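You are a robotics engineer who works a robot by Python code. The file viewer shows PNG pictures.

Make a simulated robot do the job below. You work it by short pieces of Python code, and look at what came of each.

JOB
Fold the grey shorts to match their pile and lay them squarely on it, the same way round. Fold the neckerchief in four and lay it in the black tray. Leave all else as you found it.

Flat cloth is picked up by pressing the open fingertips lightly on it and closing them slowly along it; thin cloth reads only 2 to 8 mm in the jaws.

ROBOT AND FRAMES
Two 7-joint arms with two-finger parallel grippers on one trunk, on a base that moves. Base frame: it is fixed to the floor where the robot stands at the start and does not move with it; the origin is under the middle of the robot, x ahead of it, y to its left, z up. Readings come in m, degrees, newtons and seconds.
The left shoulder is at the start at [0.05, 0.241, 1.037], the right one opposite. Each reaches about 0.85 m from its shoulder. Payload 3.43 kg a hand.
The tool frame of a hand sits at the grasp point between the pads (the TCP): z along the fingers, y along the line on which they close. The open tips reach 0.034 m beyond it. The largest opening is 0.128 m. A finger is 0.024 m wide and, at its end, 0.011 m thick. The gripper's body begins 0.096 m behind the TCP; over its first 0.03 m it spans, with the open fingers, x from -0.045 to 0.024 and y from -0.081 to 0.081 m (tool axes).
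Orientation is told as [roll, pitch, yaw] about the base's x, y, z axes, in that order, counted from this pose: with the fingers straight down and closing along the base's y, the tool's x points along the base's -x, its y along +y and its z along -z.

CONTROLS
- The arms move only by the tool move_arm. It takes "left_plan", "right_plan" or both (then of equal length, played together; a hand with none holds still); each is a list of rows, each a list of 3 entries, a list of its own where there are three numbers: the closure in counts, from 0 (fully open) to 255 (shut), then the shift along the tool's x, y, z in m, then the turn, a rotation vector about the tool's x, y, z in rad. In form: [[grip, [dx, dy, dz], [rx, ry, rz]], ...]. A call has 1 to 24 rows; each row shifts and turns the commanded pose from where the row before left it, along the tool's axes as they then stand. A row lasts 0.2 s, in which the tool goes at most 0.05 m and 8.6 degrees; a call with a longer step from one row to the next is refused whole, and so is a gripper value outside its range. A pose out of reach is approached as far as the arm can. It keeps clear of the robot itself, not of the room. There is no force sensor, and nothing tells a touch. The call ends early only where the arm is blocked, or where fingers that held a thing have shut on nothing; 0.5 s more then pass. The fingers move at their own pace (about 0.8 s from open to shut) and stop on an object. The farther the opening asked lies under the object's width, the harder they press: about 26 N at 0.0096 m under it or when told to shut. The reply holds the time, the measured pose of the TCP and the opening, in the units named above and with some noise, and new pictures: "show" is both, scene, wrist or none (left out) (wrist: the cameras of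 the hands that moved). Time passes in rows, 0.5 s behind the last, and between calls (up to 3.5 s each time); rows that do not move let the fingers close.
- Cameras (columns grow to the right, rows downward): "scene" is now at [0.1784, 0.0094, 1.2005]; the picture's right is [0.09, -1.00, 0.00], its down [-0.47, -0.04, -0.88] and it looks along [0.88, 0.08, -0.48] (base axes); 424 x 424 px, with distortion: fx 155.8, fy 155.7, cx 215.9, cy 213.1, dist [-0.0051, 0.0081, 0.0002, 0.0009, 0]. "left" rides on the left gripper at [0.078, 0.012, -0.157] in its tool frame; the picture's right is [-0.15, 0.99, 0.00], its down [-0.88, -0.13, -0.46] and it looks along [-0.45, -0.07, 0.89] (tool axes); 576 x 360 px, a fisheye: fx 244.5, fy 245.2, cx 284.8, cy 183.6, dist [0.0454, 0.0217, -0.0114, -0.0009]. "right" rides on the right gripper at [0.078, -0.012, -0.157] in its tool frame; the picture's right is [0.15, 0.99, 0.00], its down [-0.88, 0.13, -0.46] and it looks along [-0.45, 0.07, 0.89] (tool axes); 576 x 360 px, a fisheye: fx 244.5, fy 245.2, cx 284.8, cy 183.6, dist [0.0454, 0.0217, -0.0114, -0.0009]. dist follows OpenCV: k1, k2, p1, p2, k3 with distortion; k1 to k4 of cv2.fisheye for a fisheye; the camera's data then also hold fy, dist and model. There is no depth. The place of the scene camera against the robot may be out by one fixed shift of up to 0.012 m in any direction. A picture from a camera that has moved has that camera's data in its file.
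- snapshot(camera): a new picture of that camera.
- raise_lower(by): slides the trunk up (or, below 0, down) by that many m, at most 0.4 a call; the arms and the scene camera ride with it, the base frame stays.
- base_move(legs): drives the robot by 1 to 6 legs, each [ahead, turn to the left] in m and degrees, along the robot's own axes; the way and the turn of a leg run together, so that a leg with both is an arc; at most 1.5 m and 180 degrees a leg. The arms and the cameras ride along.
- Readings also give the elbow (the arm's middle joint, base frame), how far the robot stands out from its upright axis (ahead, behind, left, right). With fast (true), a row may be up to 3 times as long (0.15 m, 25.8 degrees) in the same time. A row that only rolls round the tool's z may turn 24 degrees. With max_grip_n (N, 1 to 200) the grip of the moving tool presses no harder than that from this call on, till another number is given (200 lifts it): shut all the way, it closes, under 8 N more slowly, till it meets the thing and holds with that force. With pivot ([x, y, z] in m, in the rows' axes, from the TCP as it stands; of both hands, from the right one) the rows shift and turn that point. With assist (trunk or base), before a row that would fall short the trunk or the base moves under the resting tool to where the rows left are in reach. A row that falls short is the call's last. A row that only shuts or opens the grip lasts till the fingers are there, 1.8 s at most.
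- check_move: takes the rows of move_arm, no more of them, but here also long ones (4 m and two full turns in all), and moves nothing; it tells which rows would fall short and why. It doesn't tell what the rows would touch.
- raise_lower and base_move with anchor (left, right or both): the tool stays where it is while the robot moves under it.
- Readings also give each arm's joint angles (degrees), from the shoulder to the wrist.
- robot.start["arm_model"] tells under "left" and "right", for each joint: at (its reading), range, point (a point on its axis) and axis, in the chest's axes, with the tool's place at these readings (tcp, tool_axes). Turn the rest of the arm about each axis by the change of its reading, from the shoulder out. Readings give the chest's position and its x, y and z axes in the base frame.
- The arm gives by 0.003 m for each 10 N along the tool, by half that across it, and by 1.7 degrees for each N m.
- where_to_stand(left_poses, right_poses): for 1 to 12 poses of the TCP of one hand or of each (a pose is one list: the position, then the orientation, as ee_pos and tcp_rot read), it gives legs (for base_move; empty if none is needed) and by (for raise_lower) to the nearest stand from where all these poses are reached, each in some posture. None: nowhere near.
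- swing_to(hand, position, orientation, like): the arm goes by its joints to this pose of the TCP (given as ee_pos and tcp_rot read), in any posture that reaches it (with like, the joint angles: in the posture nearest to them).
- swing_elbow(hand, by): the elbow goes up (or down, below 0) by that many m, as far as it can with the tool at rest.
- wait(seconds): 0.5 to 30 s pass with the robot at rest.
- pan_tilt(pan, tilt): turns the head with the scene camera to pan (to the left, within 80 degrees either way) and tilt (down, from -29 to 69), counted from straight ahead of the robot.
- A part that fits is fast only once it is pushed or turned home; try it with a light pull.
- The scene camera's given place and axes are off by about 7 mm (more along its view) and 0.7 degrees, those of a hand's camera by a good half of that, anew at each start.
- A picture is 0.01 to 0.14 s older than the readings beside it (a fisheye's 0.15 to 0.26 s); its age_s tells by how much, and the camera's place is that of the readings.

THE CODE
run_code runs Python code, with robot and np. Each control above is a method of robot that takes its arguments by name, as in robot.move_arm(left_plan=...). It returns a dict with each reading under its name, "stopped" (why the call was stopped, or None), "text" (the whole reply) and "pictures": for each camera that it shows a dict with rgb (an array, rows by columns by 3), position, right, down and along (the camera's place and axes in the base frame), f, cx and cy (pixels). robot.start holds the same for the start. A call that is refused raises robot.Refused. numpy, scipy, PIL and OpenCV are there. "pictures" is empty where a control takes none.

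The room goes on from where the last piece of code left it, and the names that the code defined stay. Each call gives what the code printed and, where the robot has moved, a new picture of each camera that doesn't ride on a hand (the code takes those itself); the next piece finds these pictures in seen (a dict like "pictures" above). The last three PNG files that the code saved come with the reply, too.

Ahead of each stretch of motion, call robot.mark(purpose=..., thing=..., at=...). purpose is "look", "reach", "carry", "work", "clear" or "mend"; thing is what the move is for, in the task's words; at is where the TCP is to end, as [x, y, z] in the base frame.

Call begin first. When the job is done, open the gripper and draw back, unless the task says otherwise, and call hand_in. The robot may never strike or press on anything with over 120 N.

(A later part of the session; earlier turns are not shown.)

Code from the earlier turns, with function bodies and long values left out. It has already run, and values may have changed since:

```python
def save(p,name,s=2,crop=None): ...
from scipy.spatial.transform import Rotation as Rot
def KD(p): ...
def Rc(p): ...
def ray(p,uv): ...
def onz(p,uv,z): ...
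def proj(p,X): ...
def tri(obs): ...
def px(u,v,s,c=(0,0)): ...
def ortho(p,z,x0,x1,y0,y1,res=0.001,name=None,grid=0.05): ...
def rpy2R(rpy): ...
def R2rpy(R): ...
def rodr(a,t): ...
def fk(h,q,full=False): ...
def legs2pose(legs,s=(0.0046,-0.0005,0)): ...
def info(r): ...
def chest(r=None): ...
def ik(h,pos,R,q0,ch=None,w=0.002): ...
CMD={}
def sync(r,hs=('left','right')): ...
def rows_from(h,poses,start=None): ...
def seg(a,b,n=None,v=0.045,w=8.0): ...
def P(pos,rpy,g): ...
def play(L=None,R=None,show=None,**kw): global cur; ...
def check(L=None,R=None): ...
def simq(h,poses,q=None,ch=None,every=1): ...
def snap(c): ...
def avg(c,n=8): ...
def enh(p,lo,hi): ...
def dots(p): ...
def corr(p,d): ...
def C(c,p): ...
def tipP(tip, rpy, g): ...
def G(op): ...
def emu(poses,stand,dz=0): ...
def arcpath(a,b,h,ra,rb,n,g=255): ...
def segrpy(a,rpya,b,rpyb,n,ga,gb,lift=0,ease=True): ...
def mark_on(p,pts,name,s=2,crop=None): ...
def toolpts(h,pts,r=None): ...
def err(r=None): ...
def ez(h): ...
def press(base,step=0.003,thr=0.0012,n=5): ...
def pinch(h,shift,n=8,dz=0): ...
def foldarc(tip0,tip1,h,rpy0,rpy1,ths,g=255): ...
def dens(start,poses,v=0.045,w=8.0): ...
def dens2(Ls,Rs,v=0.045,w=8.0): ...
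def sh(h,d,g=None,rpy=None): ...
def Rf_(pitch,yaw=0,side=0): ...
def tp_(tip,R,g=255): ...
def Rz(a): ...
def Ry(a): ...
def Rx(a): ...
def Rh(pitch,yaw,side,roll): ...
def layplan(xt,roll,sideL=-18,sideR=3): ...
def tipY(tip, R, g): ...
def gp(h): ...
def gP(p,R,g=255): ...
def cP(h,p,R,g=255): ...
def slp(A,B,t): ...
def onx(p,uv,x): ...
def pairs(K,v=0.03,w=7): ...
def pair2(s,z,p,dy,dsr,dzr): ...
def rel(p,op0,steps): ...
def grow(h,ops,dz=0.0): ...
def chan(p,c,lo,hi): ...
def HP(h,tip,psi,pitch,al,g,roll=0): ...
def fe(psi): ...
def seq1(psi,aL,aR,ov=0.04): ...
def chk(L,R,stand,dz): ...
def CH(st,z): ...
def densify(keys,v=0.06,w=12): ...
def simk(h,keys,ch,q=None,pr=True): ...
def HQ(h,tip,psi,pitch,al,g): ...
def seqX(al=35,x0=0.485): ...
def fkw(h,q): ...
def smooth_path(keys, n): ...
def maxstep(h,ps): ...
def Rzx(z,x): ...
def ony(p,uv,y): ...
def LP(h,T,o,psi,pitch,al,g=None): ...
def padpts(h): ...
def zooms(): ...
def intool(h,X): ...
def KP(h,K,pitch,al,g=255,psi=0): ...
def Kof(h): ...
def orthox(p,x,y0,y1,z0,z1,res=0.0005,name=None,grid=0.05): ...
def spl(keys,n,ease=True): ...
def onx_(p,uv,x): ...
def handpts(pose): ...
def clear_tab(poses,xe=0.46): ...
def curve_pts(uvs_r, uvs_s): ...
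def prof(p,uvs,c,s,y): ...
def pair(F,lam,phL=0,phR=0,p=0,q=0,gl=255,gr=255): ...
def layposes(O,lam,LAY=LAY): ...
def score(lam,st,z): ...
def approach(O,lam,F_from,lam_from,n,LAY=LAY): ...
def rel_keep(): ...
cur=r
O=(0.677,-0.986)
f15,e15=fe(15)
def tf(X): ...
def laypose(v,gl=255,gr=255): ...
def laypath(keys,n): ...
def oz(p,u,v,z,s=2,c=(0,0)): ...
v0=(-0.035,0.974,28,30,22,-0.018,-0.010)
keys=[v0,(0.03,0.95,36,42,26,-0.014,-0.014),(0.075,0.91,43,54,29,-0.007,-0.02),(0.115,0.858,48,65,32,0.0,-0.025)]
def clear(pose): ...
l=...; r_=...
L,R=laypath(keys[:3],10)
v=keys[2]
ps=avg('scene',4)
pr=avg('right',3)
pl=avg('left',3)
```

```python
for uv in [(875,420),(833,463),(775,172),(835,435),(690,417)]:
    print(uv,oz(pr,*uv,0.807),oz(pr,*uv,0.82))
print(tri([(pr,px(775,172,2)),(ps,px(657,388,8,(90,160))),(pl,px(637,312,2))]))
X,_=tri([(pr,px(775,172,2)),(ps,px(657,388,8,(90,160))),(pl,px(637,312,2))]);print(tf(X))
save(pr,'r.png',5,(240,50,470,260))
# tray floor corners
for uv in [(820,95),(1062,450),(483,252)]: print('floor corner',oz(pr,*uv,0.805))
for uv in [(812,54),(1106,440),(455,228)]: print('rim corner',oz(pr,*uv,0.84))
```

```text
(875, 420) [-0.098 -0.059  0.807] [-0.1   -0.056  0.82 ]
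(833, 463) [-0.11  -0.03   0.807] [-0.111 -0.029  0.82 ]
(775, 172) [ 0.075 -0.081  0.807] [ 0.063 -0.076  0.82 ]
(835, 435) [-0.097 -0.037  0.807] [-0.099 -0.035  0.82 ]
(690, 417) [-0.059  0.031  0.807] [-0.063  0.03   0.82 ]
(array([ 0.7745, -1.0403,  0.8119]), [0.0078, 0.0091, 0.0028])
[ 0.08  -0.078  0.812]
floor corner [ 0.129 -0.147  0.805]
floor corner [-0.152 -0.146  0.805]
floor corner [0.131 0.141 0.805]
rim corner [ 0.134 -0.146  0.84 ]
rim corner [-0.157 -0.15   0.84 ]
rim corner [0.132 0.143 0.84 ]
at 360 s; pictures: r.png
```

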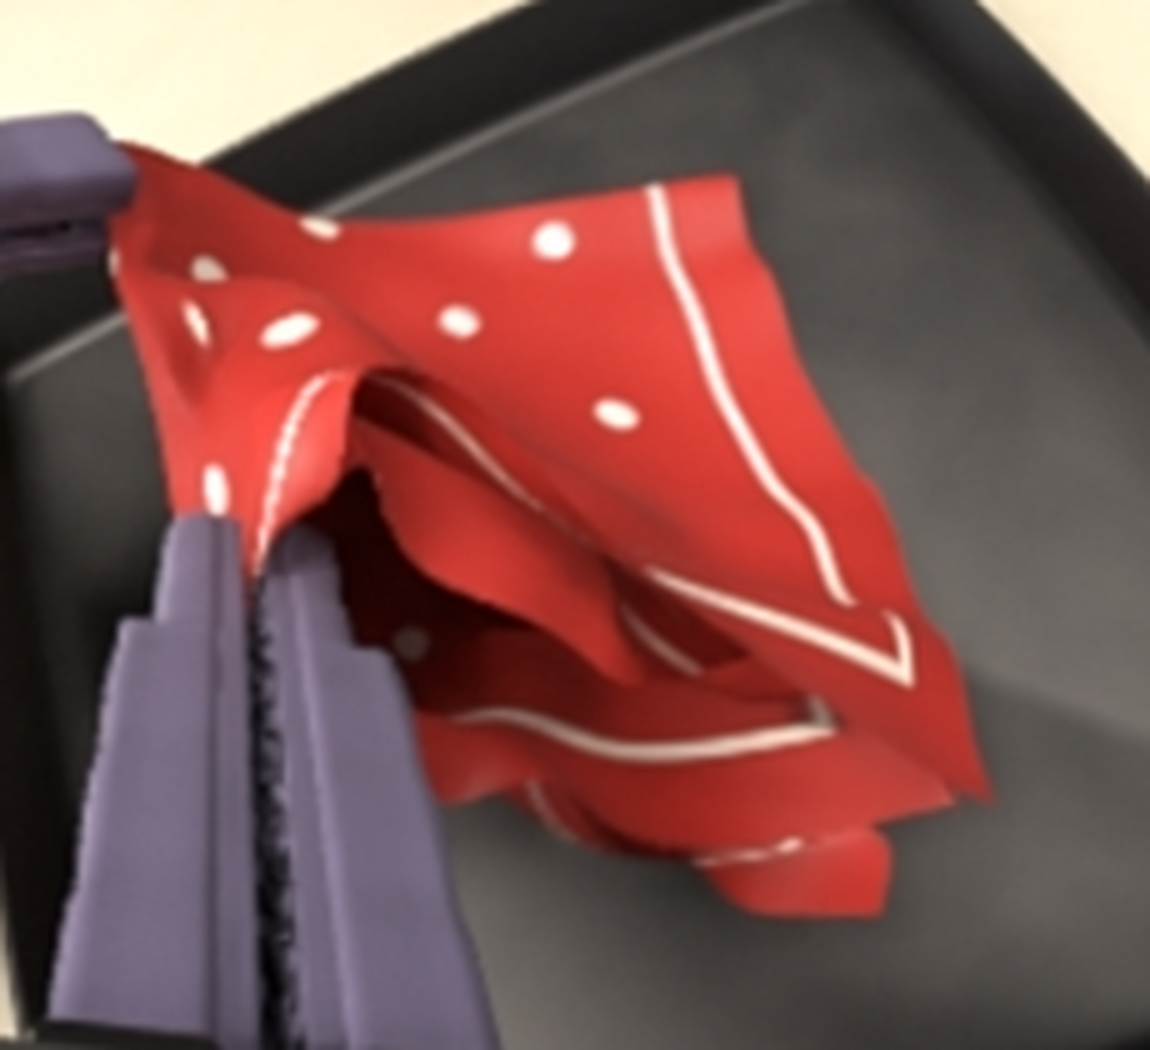

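```python
for vv in [(0.112,0.852,40,65,32,-0.004,-0.006),(0.112,0.848,38,70,34,-0.006,-0.006),(0.114,0.846,36,70,36,-0.006,-0.008)]:
    l,r_=laypose(vv,G(0.02),G(0.02))
    print(vv,'L tip',tf(l[0]+l[1][:,2]*0.034),clear(l),'| R',tf(r_[0]),tf(r_[0]+r_[1][:,2]*0.034),clear(r_))
    L,R=laypath([v,(0.098,0.88,42,(54+vv[3])/2,31,-0.005,-0.012),vv],8);check(L,R)
```

```text
(0.112, 0.852, 40, 65, 32, -0.004, -0.006) L tip [0.077 0.1   0.839] (np.float64(0.0), array([0.053, 0.139, 0.842]), np.float64(0.822)) | R [-0.062  0.105  0.863] [-0.036  0.107  0.841] (np.float64(0.004), array([-0.038,  0.131,  0.84 ]), np.float64(0.825))
every row is in reach
(0.112, 0.848, 38, 70, 34, -0.006, -0.006) L tip [0.077 0.1   0.835] (np.float64(0.0), array([0.053, 0.14 , 0.839]), np.float64(0.818)) | R [-0.062  0.105  0.857] [-0.036  0.107  0.835] (np.float64(0.004), array([-0.04 ,  0.131,  0.832]), np.float64(0.82))
every row is in reach
(0.114, 0.846, 36, 70, 36, -0.006, -0.008) L tip [0.077 0.103 0.832] (np.float64(0.0), array([0.051, 0.145, 0.842]), np.float64(0.816)) | R [-0.061  0.105  0.856] [-0.036  0.107  0.833] (np.float64(0.004), array([-0.04 ,  0.131,  0.83 ]), np.float64(0.819))
every row is in reach
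at 361 s; pictures: scene
```

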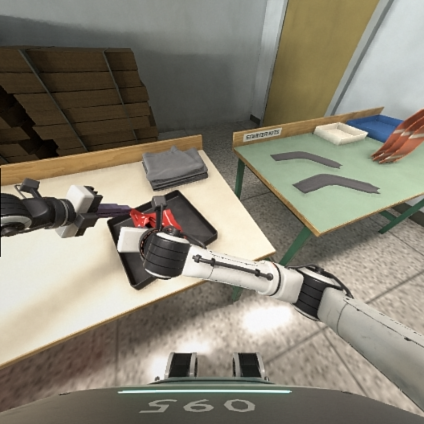

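```python
vv=(0.107,0.856,38,68,33,-0.010,-0.001)
l,r_=laypose(vv,G(0.016),G(0.02))
print('L tip',tf(l[0]+l[1][:,2]*0.034),clear(l),'| R',tf(r_[0]),tf(r_[0]+r_[1][:,2]*0.034),clear(r_))
L,R=laypath([v,(0.097,0.884,41,61,31,-0.008,-0.010),vv],7);c=check(L,R)
if 'every row' in c['text'] and clear(l)[0]>0.003:
    robot.mark(purpose='carry',thing='neckerchief',at=[float(x) for x in L[-1][0]])
    r=play(L,R);v=vv
    ps=avg('scene',4);save(ps,'s.png',8,(90,160,230,280))
    pr=avg('right',3);save(pr,'r.png',3,(180,20,560,300));pl=avg('left',3);save(pl,'l.png',2)
```

```text
L tip [0.077 0.095 0.843] (np.float64(0.006), array([0.055, 0.13 , 0.845]), np.float64(0.827)) | R [-0.062  0.105  0.861] [-0.036  0.107  0.839] (np.float64(0.004), array([-0.039,  0.131,  0.837]), np.float64(0.824))
every row is in reach
stopped None | time 363.1 | left_ee_pos [0.708, -0.8583, 0.8673] | left_tcp_rot [40.4, 17.2, -151.1] | left_opening 0.0023 | left_joint angles [58.5, 82.6, -82.1, 119.3, -130.3, 32.5, 100.0] | right_ee_pos [0.5908, -0.9, 0.8608] | right_tcp_rot [-25.7, 43.9, 164.1] | right_opening 0.0023 | right_joint angles [42.0, -10.5, -80.5, 92.7, 3.9, -73.5, -105.0] | robot x, y, heading [0.132, -0.9768, -22.1] | chest position [0.1332, -0.9782, 1.1666] |
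at 365 s; pictures: scene, s.png, r.png, l.png
```

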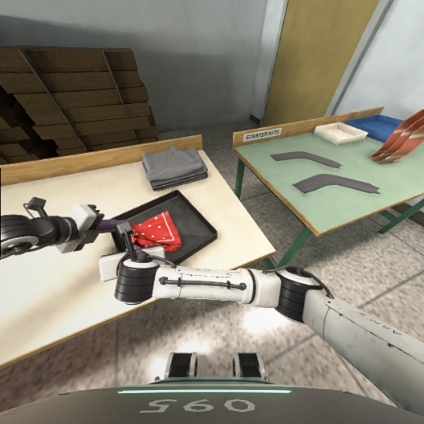

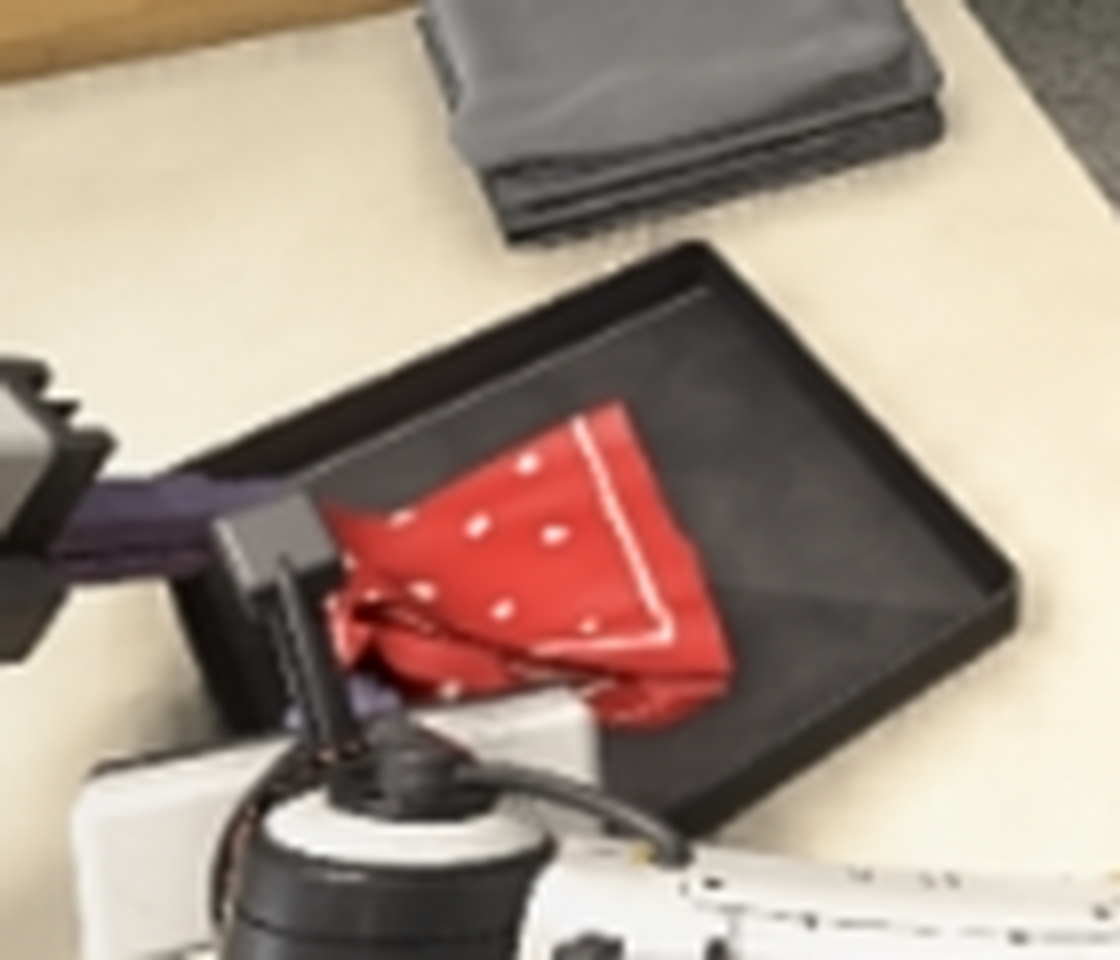

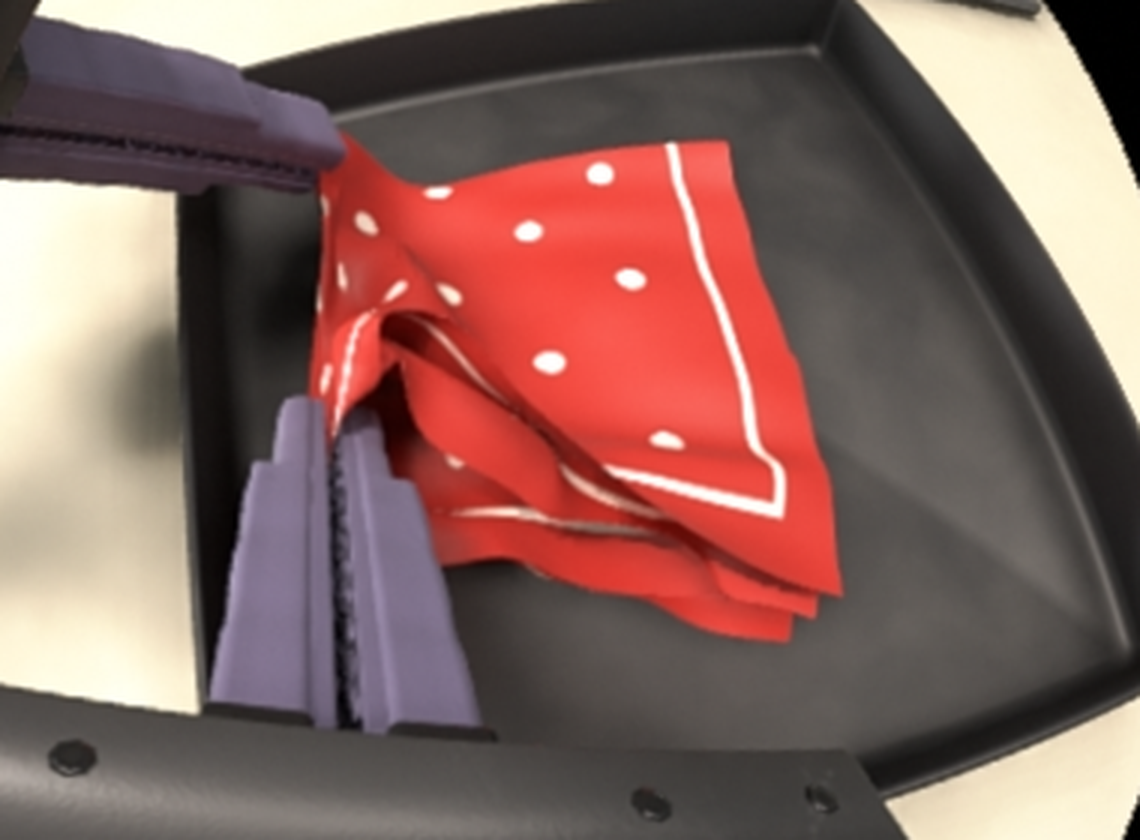

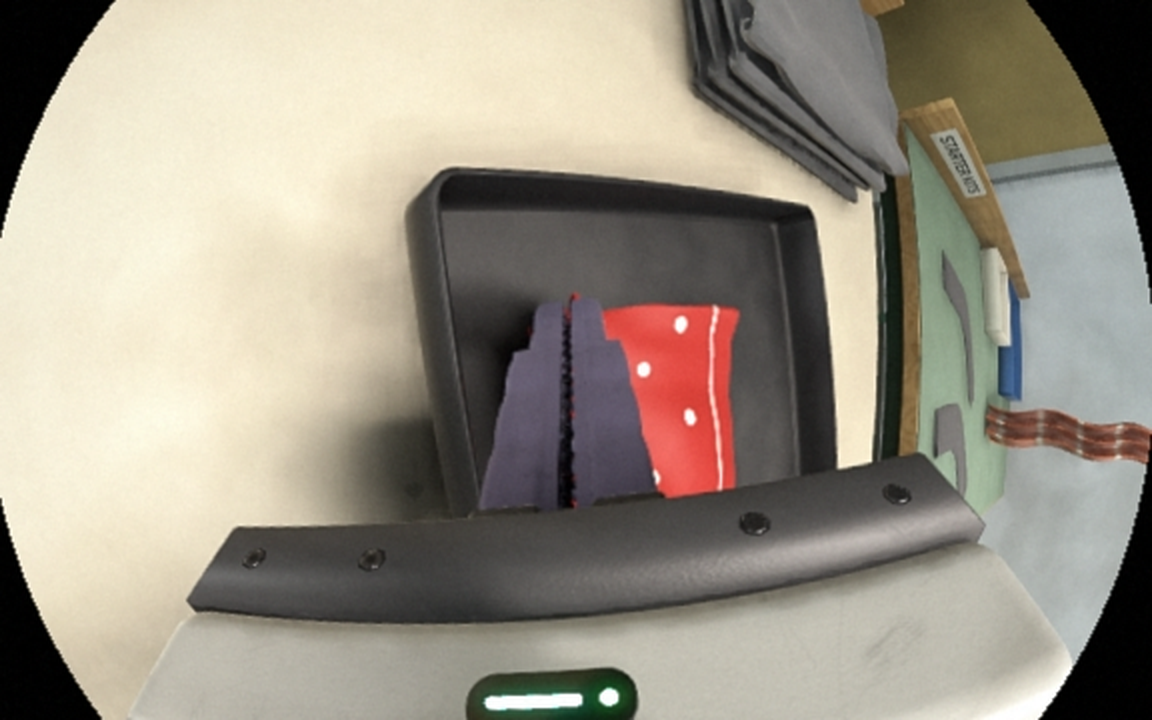

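```python
p,Rr,g=CMD['right']
a=[p-0.002*e15,Rr,G(0.018)]
b=[p-0.003*e15-0.05*f15+np.array([0,0,0.012]),Rr,G(0.02)]
c_=[p-0.003*e15-0.075*f15+np.array([0,0,0.045]),Rr,G(0.02)]
R=[a,a,a]+seg(a,b,4)+seg(b,c_,2)
print([clear(x)[0] for x in R]);c=check(None,R)
if 'every row' in c['text']:
    robot.mark(purpose='clear',thing='neckerchief',at=[float(x) for x in R[-1][0]])
    r=play(None,R)
    ps=avg('scene',4);save(ps,'s.png',8,(90,160,230,280))
    pr=avg('right',3);save(pr,'r.png',4,(200,20,480,260))
```

```text
[np.float64(0.007), np.float64(0.007), np.float64(0.007), np.float64(0.007), np.float64(0.007), np.float64(0.008), np.float64(0.01), np.float64(0.024), np.float64(0.03)]
every row is in reach
stopped None | time 367.6 | left_ee_pos [0.7082, -0.8584, 0.8677] | left_tcp_rot [40.5, 17.2, -151.0] | left_opening 0.0023 | left_joint angles [58.5, 82.6, -82.1, 119.4, -130.3, 32.6, 100.1] | right_ee_pos [0.5188, -0.9225, 0.9058] | right_tcp_rot [-26.0, 43.9, 164.0] | right_opening 0.0213 | right_joint angles [40.8, -5.6, -81.7, 113.1, 2.8, -88.7, -103.0] | robot x, y, heading [0.132, -0.9768, -22.1] | chest position [0.1331, -0.9782, 1.1666] |
at 368 s; pictures: scene, s.png, r.png
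```

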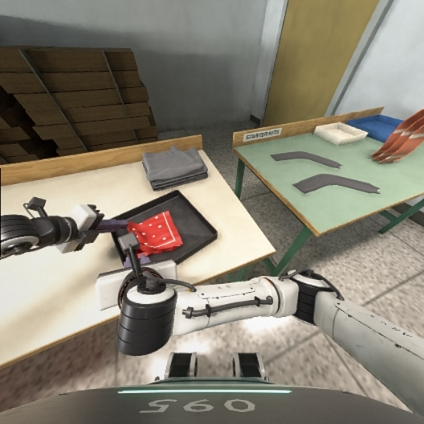

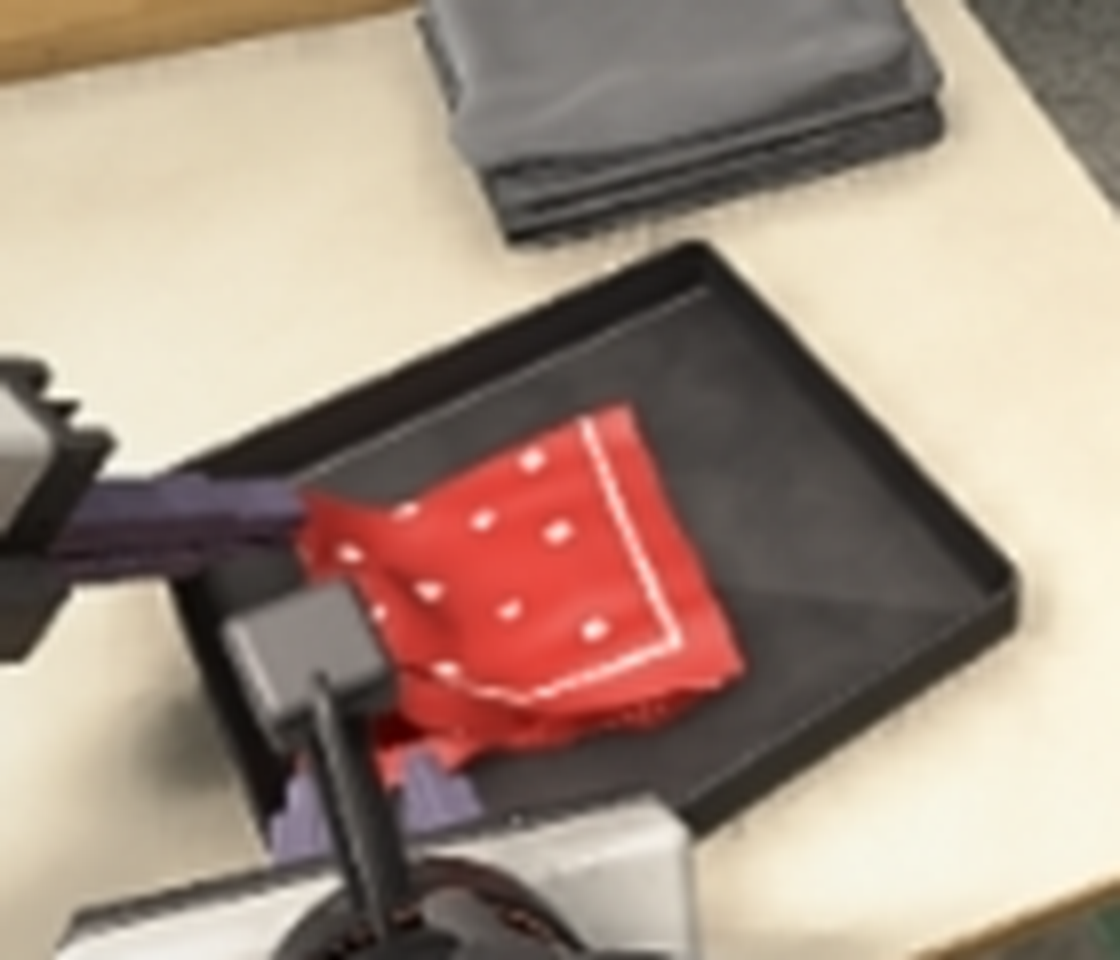

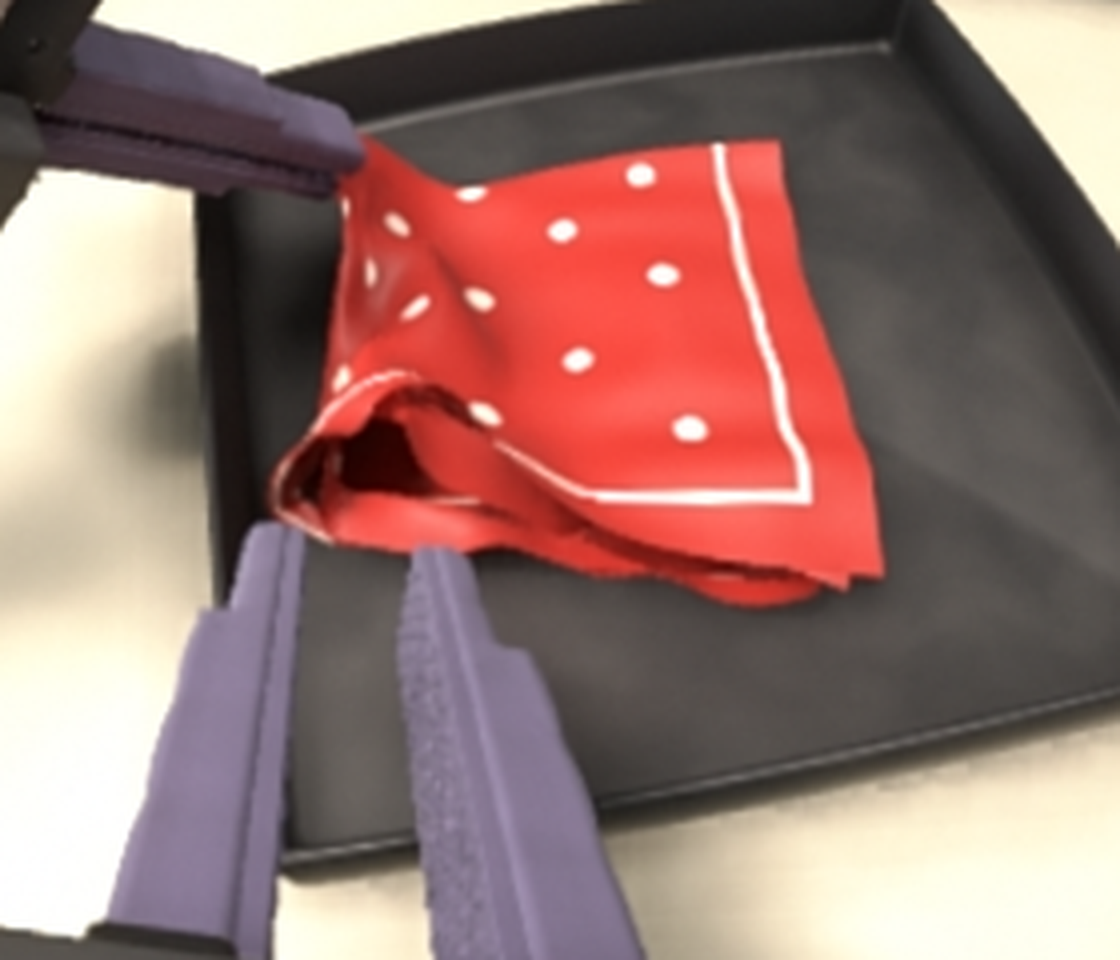

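```python
p,Rl,g=CMD['left']
a=[p-0.002*e15,Rl,G(0.017)]
b=[a[0]-0.035*Rl[:,2]+np.array([0,0,0.006]),Rl,G(0.022)]
c_=[a[0]-0.085*Rl[:,2]+np.array([0,0,0.012]),Rl,G(0.022)]
L=[a,a,a]+seg(a,b,3)+seg(b,c_,2)
print([clear(x)[0] for x in L]);c=check(L,None)
if 'every row' in c['text']:
    robot.mark(purpose='clear',thing='neckerchief',at=[float(x) for x in L[-1][0]])
    r=play(L,None)
    ps=avg('scene',6);save(ps,'s.png',8,(90,160,230,280))
    pr=avg('right',4);save(pr,'r.png',4,(200,20,480,260));pl=avg('left',4);save(pl,'l.png',4,(180,60,460,300))
```

```text
[np.float64(0.007), np.float64(0.007), np.float64(0.007), np.float64(0.009), np.float64(0.015), np.float64(0.017), np.float64(0.036), np.float64(0.058)]
every row is in reach
stopped None | time 370.2 | left_ee_pos [0.6658, -0.8222, 0.9421] | left_tcp_rot [40.1, 17.1, -151.0] | left_opening 0.022 | left_joint angles [62.6, 97.9, -76.3, 131.7, -113.9, 36.8, 90.0] | right_ee_pos [0.5189, -0.9227, 0.9055] | right_tcp_rot [-26.0, 43.9, 164.0] | right_opening 0.0213 | right_joint angles [40.8, -5.5, -81.8, 113.1, 2.8, -88.7, -103.0] | robot x, y, heading [0.132, -0.9768, -22.1] | chest position [0.1332, -0.9782, 1.1666] |
at 370 s; pictures: scene, s.png, r.png, l.png
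```

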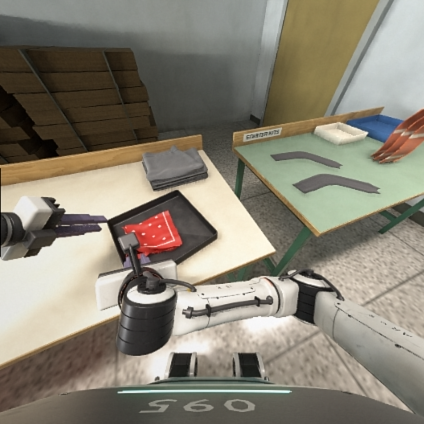

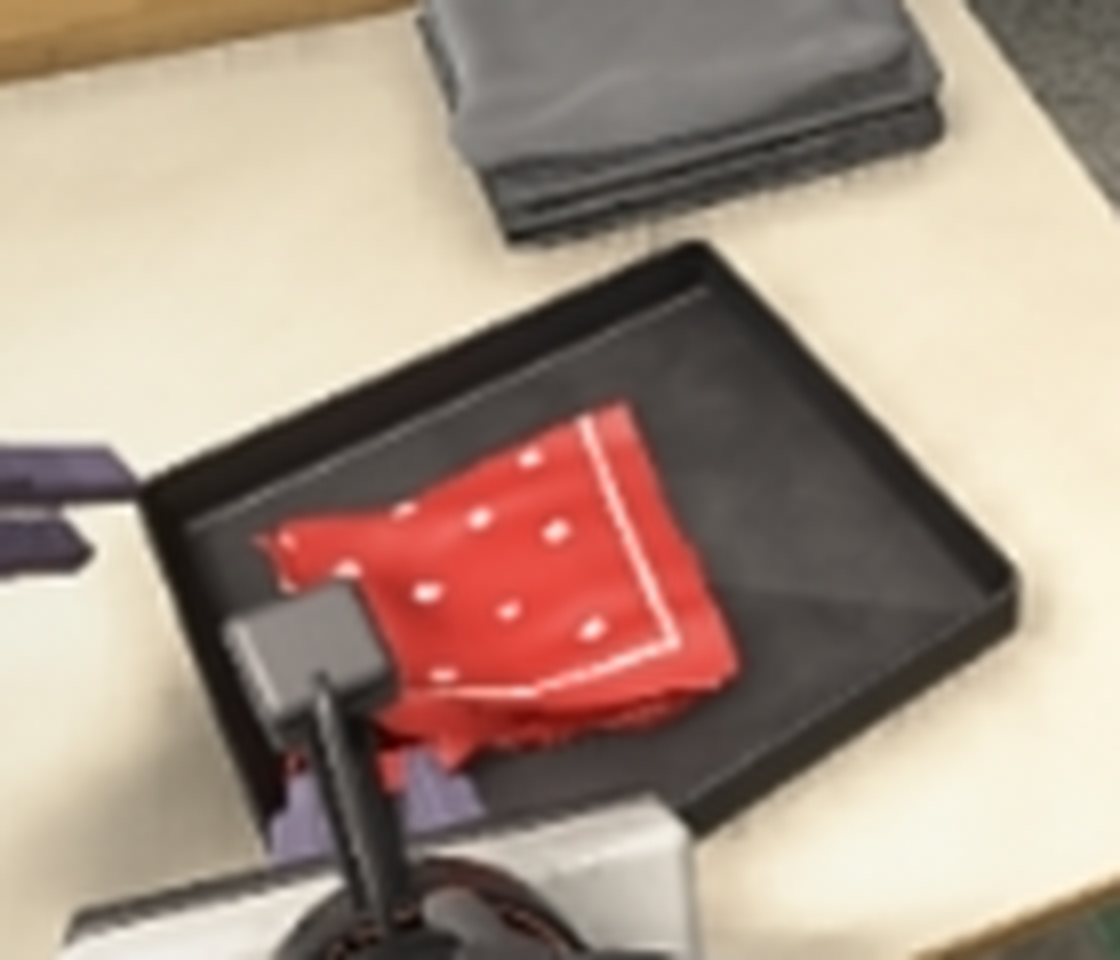

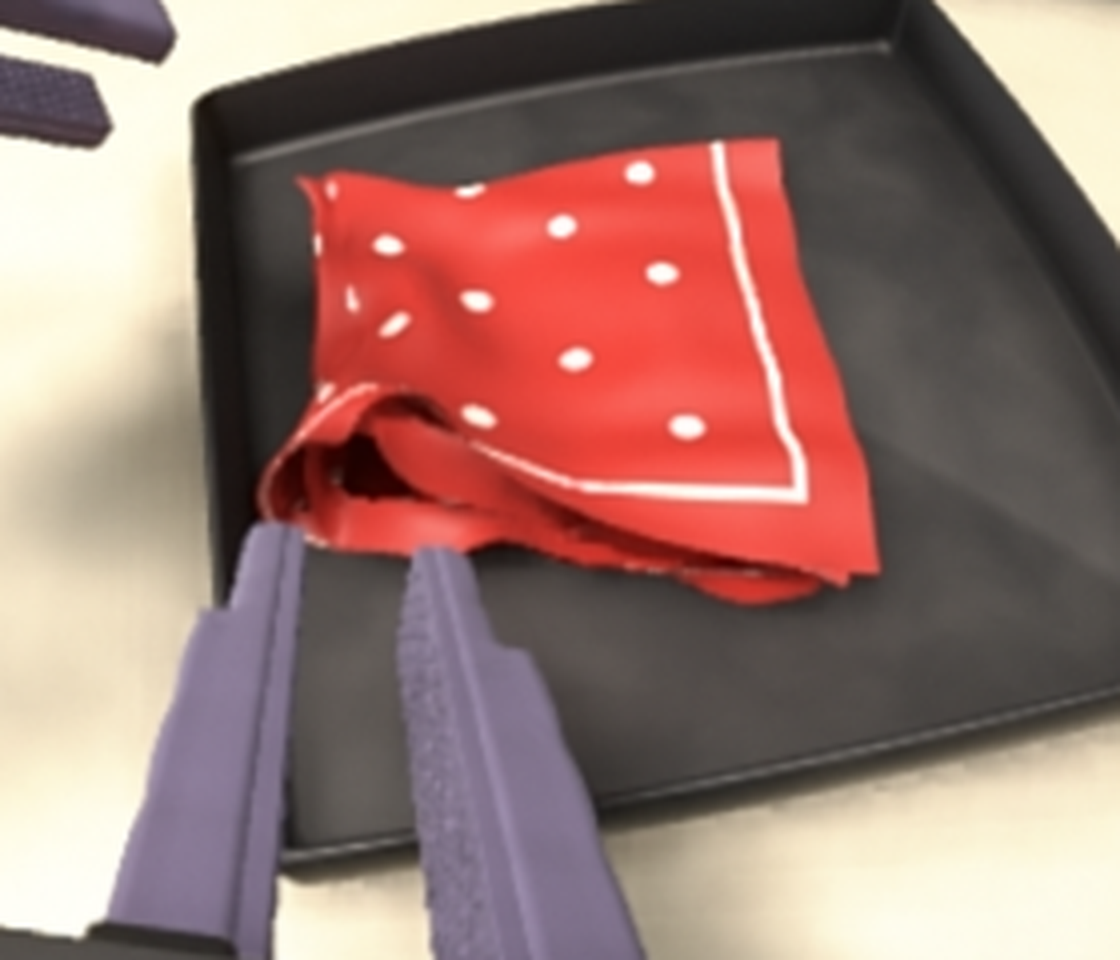

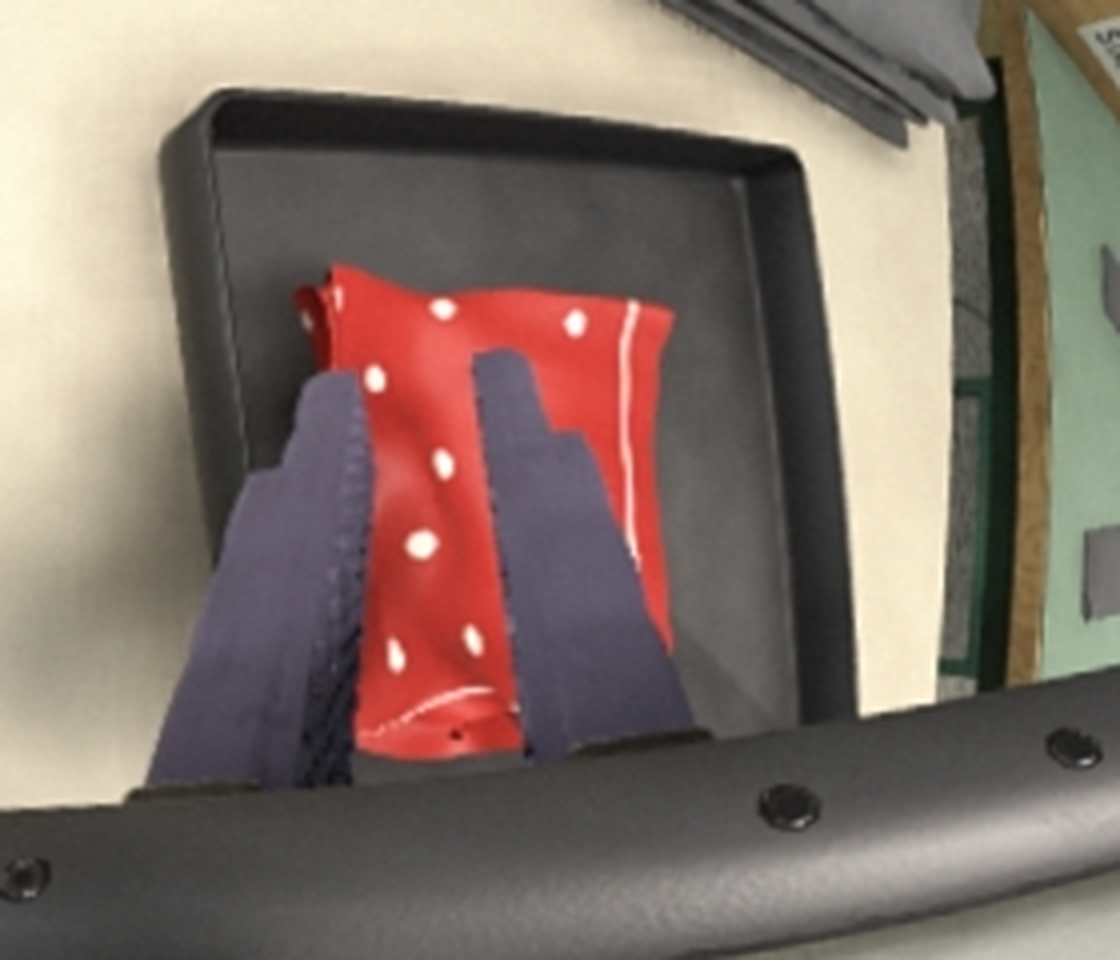

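```python
cr=(200,20);cl=(180,60);cs=(90,160)
def T(rr=None,ll=None,ss=None):
    o=[]
    if rr:o.append((pr,px(*rr,4,cr)))
    if ll:o.append((pl,px(*ll,4,cl)))
    if ss:o.append((ps,px(*ss,8,cs)))
    X,e=tri(o);return tf(X),e
for n,a in dict(corner=((778,140),(675,310)),d1=((640,173),(575,322)),d2=((470,190),(442,308)),d3=((388,245),(375,378)),d4=((477,300),(443,463)),d5=((395,325),(422,543)),d6=((325,392),(395,655)),d7=((477,415),(472,638)),d7b=((395,325),(472,638)),apex=((365,385),(480,688)),fl=((297,177),(293,292)),fl2=((330,172),(333,266))).items(): print(n,T(*a))
for n,a in dict(d4=((477,300),None,(428,592)),d7=((477,415),None,(443,675)),d8=((575,358),None,(510,610)),d9=((687,427),None,(593,628)),lc=((805,497),None,(678,642)),nc=((878,572),None,(740,668))).items(): print(n,T(*a))
for uv in [(260,500),(300,545),(440,555),(750,603),(850,585)]: print(uv,oz(pr,*uv,0.81,4,cr))
save(pr,'r.png',9,(250,95,380,175));save(pl,'l.png',9,(240,170,350,265))
```

```text
corner (array([ 0.073, -0.069,  0.812]), [0.0002, 0.0002])
d1 (array([ 0.071, -0.014,  0.807]), [0.0006, 0.0006])
d2 (array([0.08 , 0.049, 0.806]), [0.0007, 0.0007])
d3 (array([0.057, 0.084, 0.808]), [0.0005, 0.0005])
d4 (array([0.025, 0.058, 0.805]), [0.0008, 0.0008])
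d5 (array([0.002, 0.086, 0.827]), [0.0007, 0.0007])
d6 (array([-0.027,  0.109,  0.839]), [0.0007, 0.0007])
d7 (array([-0.034,  0.067,  0.821]), [0.0008, 0.0008])
d7b (array([-0.024,  0.088,  0.854]), [0.0039, 0.0039])
apex (array([-0.04 ,  0.094,  0.857]), [0.0012, 0.0012])
fl (array([0.088, 0.114, 0.821]), [0.0039, 0.0039])
fl2 (array([0.094, 0.099, 0.817]), [0.0006, 0.0006])
d4 (array([-0.054,  0.064,  0.904]), [0.0062, 0.0062])
d7 (array([-0.125,  0.07 ,  0.953]), [0.0017, 0.0017])
d8 (array([-0.066,  0.043,  0.89 ]), [0.0047, 0.0047])
d9 (array([-0.083,  0.021,  0.878]), [0.004, 0.004])
lc (array([-0.101, -0.005,  0.867]), [0.0036, 0.0036])
nc (array([-0.118, -0.021,  0.856]), [0.0032, 0.0032])
(260, 500) [-0.04   0.138  0.81 ]
(300, 545) [-0.059  0.127  0.81 ]
(440, 555) [-0.072  0.086  0.81 ]
(750, 603) [-0.105  0.002  0.81 ]
(850, 585) [-0.105 -0.029  0.81 ]
at 370 s; pictures: r.png, l.png
```

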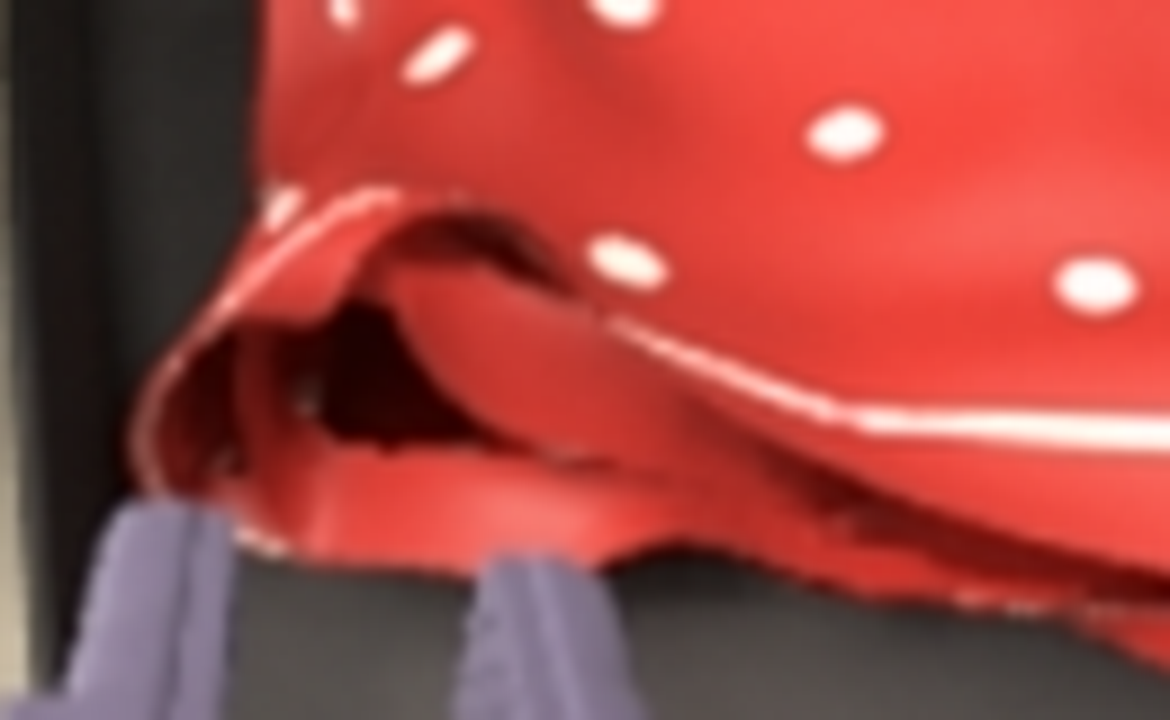

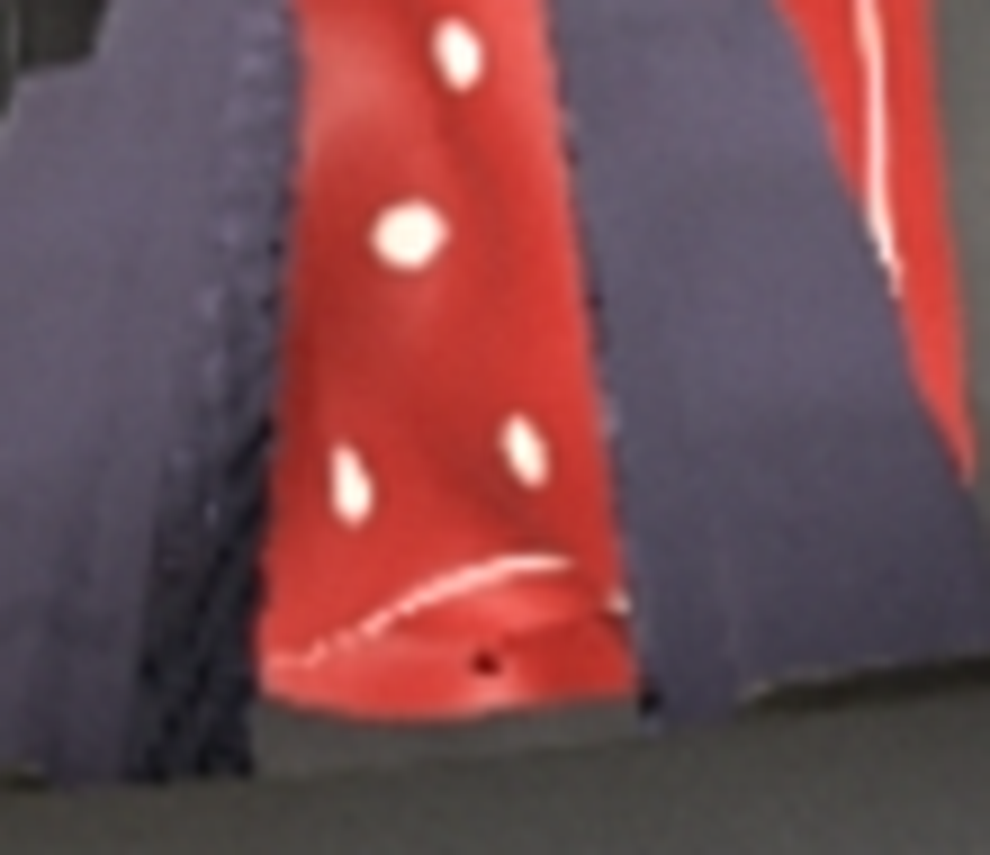

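```python
def W(x,y,z): return np.array([O[0],O[1],z])+x*f15+y*e15
def tipPose(x,y,z,R,g): return [W(x,y,z)-R[:,2]*0.034,R,g]
Rp=rpy2R([0,0,105]);print(Rp.T@np.c_[f15,e15,[0,0,1]])
gp=G(0.034)
p,Rr,g=CMD['right'];t0=tf(p+Rr[:,2]*0.034);print(t0)
n=10
R=[]
rv=Rot.from_matrix(Rr.T@Rp).as_rotvec();print(np.degrees(np.linalg.norm(rv)))
t1=np.array([-0.021,0.096,0.878])
for t in np.arange(1,n+1)/n:
    u=0.6*t+0.4*(0.5-0.5*np.cos(np.pi*t))
    q=t0+(t1-t0)*u+np.array([0,0,0.014*np.sin(np.pi*u)])
    R.append(tipPose(*q,Rr@Rot.from_rotvec(rv*u).as_matrix(),g+(gp-g)*u))
pl_,Rl,gl=CMD['left']
Lend=[pl_+0.12*e15+0.03*f15+np.array([0,0,0.03]),Rl,G(0.022)]
L=seg(CMD['left'],Lend,5)
print(tf(Lend[0]))
Rdown=seg(R[-1],tipPose(-0.03,0.114,0.805,Rp,gp),6)
c=check(L,R+Rdown)
print(maxstep('right',R))
L_=L+[L[-1]]*20
print([round(np.min(np.linalg.norm(handpts(a)[:,None]-handpts(b)[None],axis=2)),3) for a,b in zip(L_,R+Rdown)])
```

```text
[[-1.22530028e-17 -1.00000000e+00  0.00000000e+00]
 [-1.00000000e+00 -1.22530028e-17  0.00000000e+00]
 [ 0.00000000e+00  0.00000000e+00 -1.00000000e+00]]
[-0.111  0.104  0.884]
83.61128996732309
[0.063 0.281 0.972]
right hand would fall short: row 4, 5, 6, 7, 8, 9, 10, 11, 12, 13, 14, 15, 16 (row 4: the arm would meet the robot's body; short by 0.004 m and 2.0 degrees; no clear posture reaches the last pose from here; with assist the robot looks for a place from which the rows are in reach)
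(np.float64(0.0145), np.float64(10.2))
[np.float64(0.126), np.float64(0.113), np.float64(0.104), np.float64(0.109), np.float64(0.104), np.float64(0.084), np.float64(0.086), np.float64(0.104), np.float64(0.109), np.float64(0.113), np.float64(0.105), np.float64(0.099), np.float64(0.093), np.float64(0.089), np.float64(0.087), np.float64(0.084)]
at 370 s; pictures: scene
```

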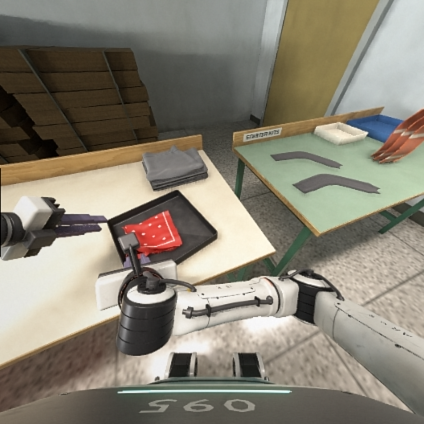

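```python
print(cur['text'][:1500])
def Rpath(Rp,t1,gp,n=12):
    p,Rr,g=CMD['right'];t0=tf(p+Rr[:,2]*0.034);rv=Rot.from_matrix(Rr.T@Rp).as_rotvec();R=[]
    for t in np.arange(1,n+1)/n:
        u=0.6*t+0.4*(0.5-0.5*np.cos(np.pi*t))
        q=t0+(np.array(t1)-t0)*u+np.array([0,0,0.014*np.sin(np.pi*u)])
        R.append(tipPose(*q,Rr@Rot.from_rotvec(rv*u).as_matrix(),g+(gp-g)*u))
    return R
Lend=[pl_+0.2*e15+0.06*f15+np.array([0,0,0.03]),Rl,G(0.022)]
L=seg(CMD['left'],Lend,5)
for yaw in (105,125,150,195):
    Rp=rpy2R([0,0,yaw]);R=Rpath(Rp,t1,gp);Rdown=seg(R[-1],tipPose(-0.03,0.114,0.805,Rp,gp),3)
    print(yaw,end=' ');c=check(L,R+Rdown)
```

```text
time: 370.2
left_ee_pos: [0.6658, -0.8222, 0.9421]
left_tcp_rot: [40.1, 17.1, -151.0]
left_opening: 0.022
left_joint angles: [62.6, 97.9, -76.3, 131.7, -113.9, 36.8, 90.0]
left_elbow: [0.37, -0.48, 1.182]
right_ee_pos: [0.5189, -0.9227, 0.9055]
right_tcp_rot: [-26.0, 43.9, 164.0]
right_opening: 0.0213
right_joint angles: [40.8, -5.5, -81.8, 113.1, 2.8, -88.7, -103.0]
right_elbow: [0.295, -1.251, 0.936]
left joints allow a turn about the tool's z of: [260.0, -80.0]
trunk travel left (down, up): [-0.338, 0.063]
robot x, y, heading: [0.132, -0.9768, -22.1]
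stands out: [0.47, 0.28, 0.61, 0.3]
chest position: [0.1332, -0.9782, 1.1666]
chest axes: [[0.9261, -0.3773, -0.0002], [0.3773, 0.9261, 0.0], [0.0002, -0.0001, 1.0]]
head pan, tilt: [0.1, 47.9]
105 right hand would fall short: row 5, 6, 7, 8, 9, 10, 11, 12, 14, 15 (row 5: the arm would meet the robot's body; short by 0.01 m and 7.0 degrees; no clear posture reaches the last pose from here; with assist the robot looks for a place from which the rows are in reach)
125 right hand would fall short: row 6, 7, 8, 9, 10, 11, 12, 13, 14, 15 (row 6: the arm would meet the robot's body; short by 0.011 m and 7.0 degrees; no clear posture reaches the last pose from here; with assist the robot looks for a place from which the rows are in reach)
150 right hand would fall short: row 6, 7, 8, 9, 10, 11, 12, 14, 15 (row 6: the arm would meet the robot's body; short by 0.008 m and 4.0 degrees; no clear posture reaches the last pose from here; with assist the robot looks for a place from which the rows are in reach)
195 right hand would fall short: row 7, 8, 9, 10, 11, 12, 13, 14, 15 (row 7: the arm would meet the robot's body; short by 0.003 m and 1.0 degrees; no clear posture reaches the last pose from here; with assist the robot looks for a place from which the rows are in reach)
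at 370 s; pictures: scene
```

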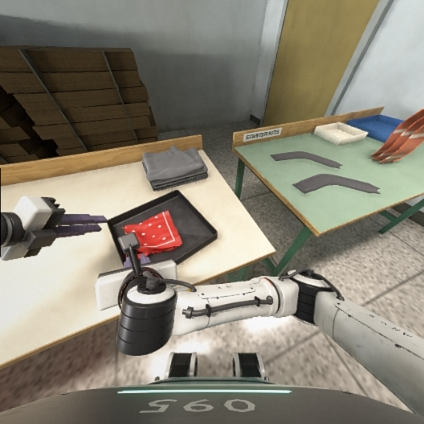

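```python
def Hpath(h,Rp,t1,gp,n=12,arc=0.014):
    p,Rr,g=CMD[h];t0=tf(p+Rr[:,2]*0.034);rv=Rot.from_matrix(Rr.T@Rp).as_rotvec();R=[]
    for t in np.arange(1,n+1)/n:
        u=0.75*t+0.25*(0.5-0.5*np.cos(np.pi*t))
        q=t0+(np.array(t1)-t0)*u+np.array([0,0,arc*np.sin(np.pi*u)])
        R.append(tipPose(*q,Rr@Rot.from_rotvec(rv*u).as_matrix(),g+(gp-g)*u))
    return R
p,Rr,g=CMD['right']
Rend=[p-0.03*f15-0.03*e15+np.array([0,0,0.0]),Rr,g]
R=seg(CMD['right'],Rend,5)
for yaw in (-75,-255,-165):
    Rp=rpy2R([0,0,yaw]);L=Hpath('left',Rp,t1,gp);Ld=seg(L[-1],tipPose(-0.03,0.114,0.805,Rp,gp),3)
    print(yaw,maxstep('left',L),end=' ');c=check(L+Ld,R)
print(clear(Rend))
```

```text
-75 (np.float64(0.0087), np.float64(8.6)) every row is in reach
-255 (np.float64(0.0101), np.float64(9.9)) every row is in reach
-165 (np.float64(0.0094), np.float64(4.1)) every row is in reach
(np.float64(0.027), array([-0.153,  0.059,  0.869]), np.float64(0.869))
at 370 s; pictures: scene
```

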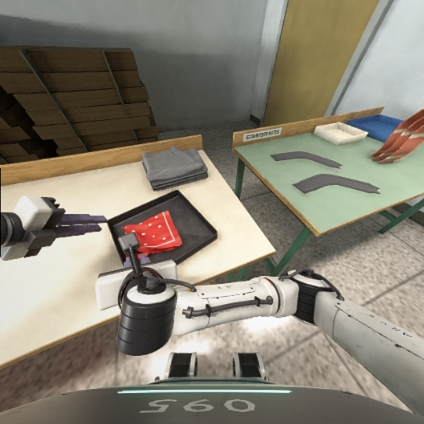

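```python
Rp=rpy2R([0,0,-75]);L=Hpath('left',Rp,t1,gp,13,0.008)
Rend=[p-0.035*f15-0.045*e15+np.array([0,0,0.0]),Rr,g]
R=seg(CMD['right'],Rend,6)
print(maxstep('left',L))
R_=R+[R[-1]]*20
print([round(np.min(np.linalg.norm(handpts(a)[:,None]-handpts(b)[None],axis=2)),3) for a,b in zip(L,R_)])
c=check(L,R)
if 'every row' in c['text']:
    robot.mark(purpose='reach',thing='neckerchief',at=[float(x) for x in L[-1][0]])
    r=play(L,R)
    ps=avg('scene',4);save(ps,'s.png',8,(90,160,230,280))
    pr=avg('right',4);save(pr,'r.png',4,(160,20,440,260));pl=avg('left',4);save(pl,'l.png',3,(100,30,480,330))
```

```text
(np.float64(0.0079), np.float64(8.0))
[np.float64(0.138), np.float64(0.138), np.float64(0.137), np.float64(0.131), np.float64(0.119), np.float64(0.11), np.float64(0.096), np.float64(0.09), np.float64(0.091), np.float64(0.094), np.float64(0.091), np.float64(0.087), np.float64(0.084)]
every row is in reach
stopped None | time 373.5 | left_ee_pos [0.6322, -0.8972, 0.9127] | left_tcp_rot [0.9, -0.3, -76.9] | left_opening 0.0342 | left_joint angles [48.0, 45.1, -38.8, 111.0, -113.1, 115.2, 172.5] | right_ee_pos [0.4967, -0.9745, 0.9062] | right_tcp_rot [-26.0, 43.9, 164.0] | right_opening 0.0213 | right_joint angles [39.6, 4.2, -80.3, 124.1, 3.8, -89.8, -104.1] | robot x, y, heading [0.132, -0.9768, -22.1] | chest position [0.1331, -0.9782, 1.1663] |
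at 374 s; pictures: scene, s.png, r.png, l.png
```

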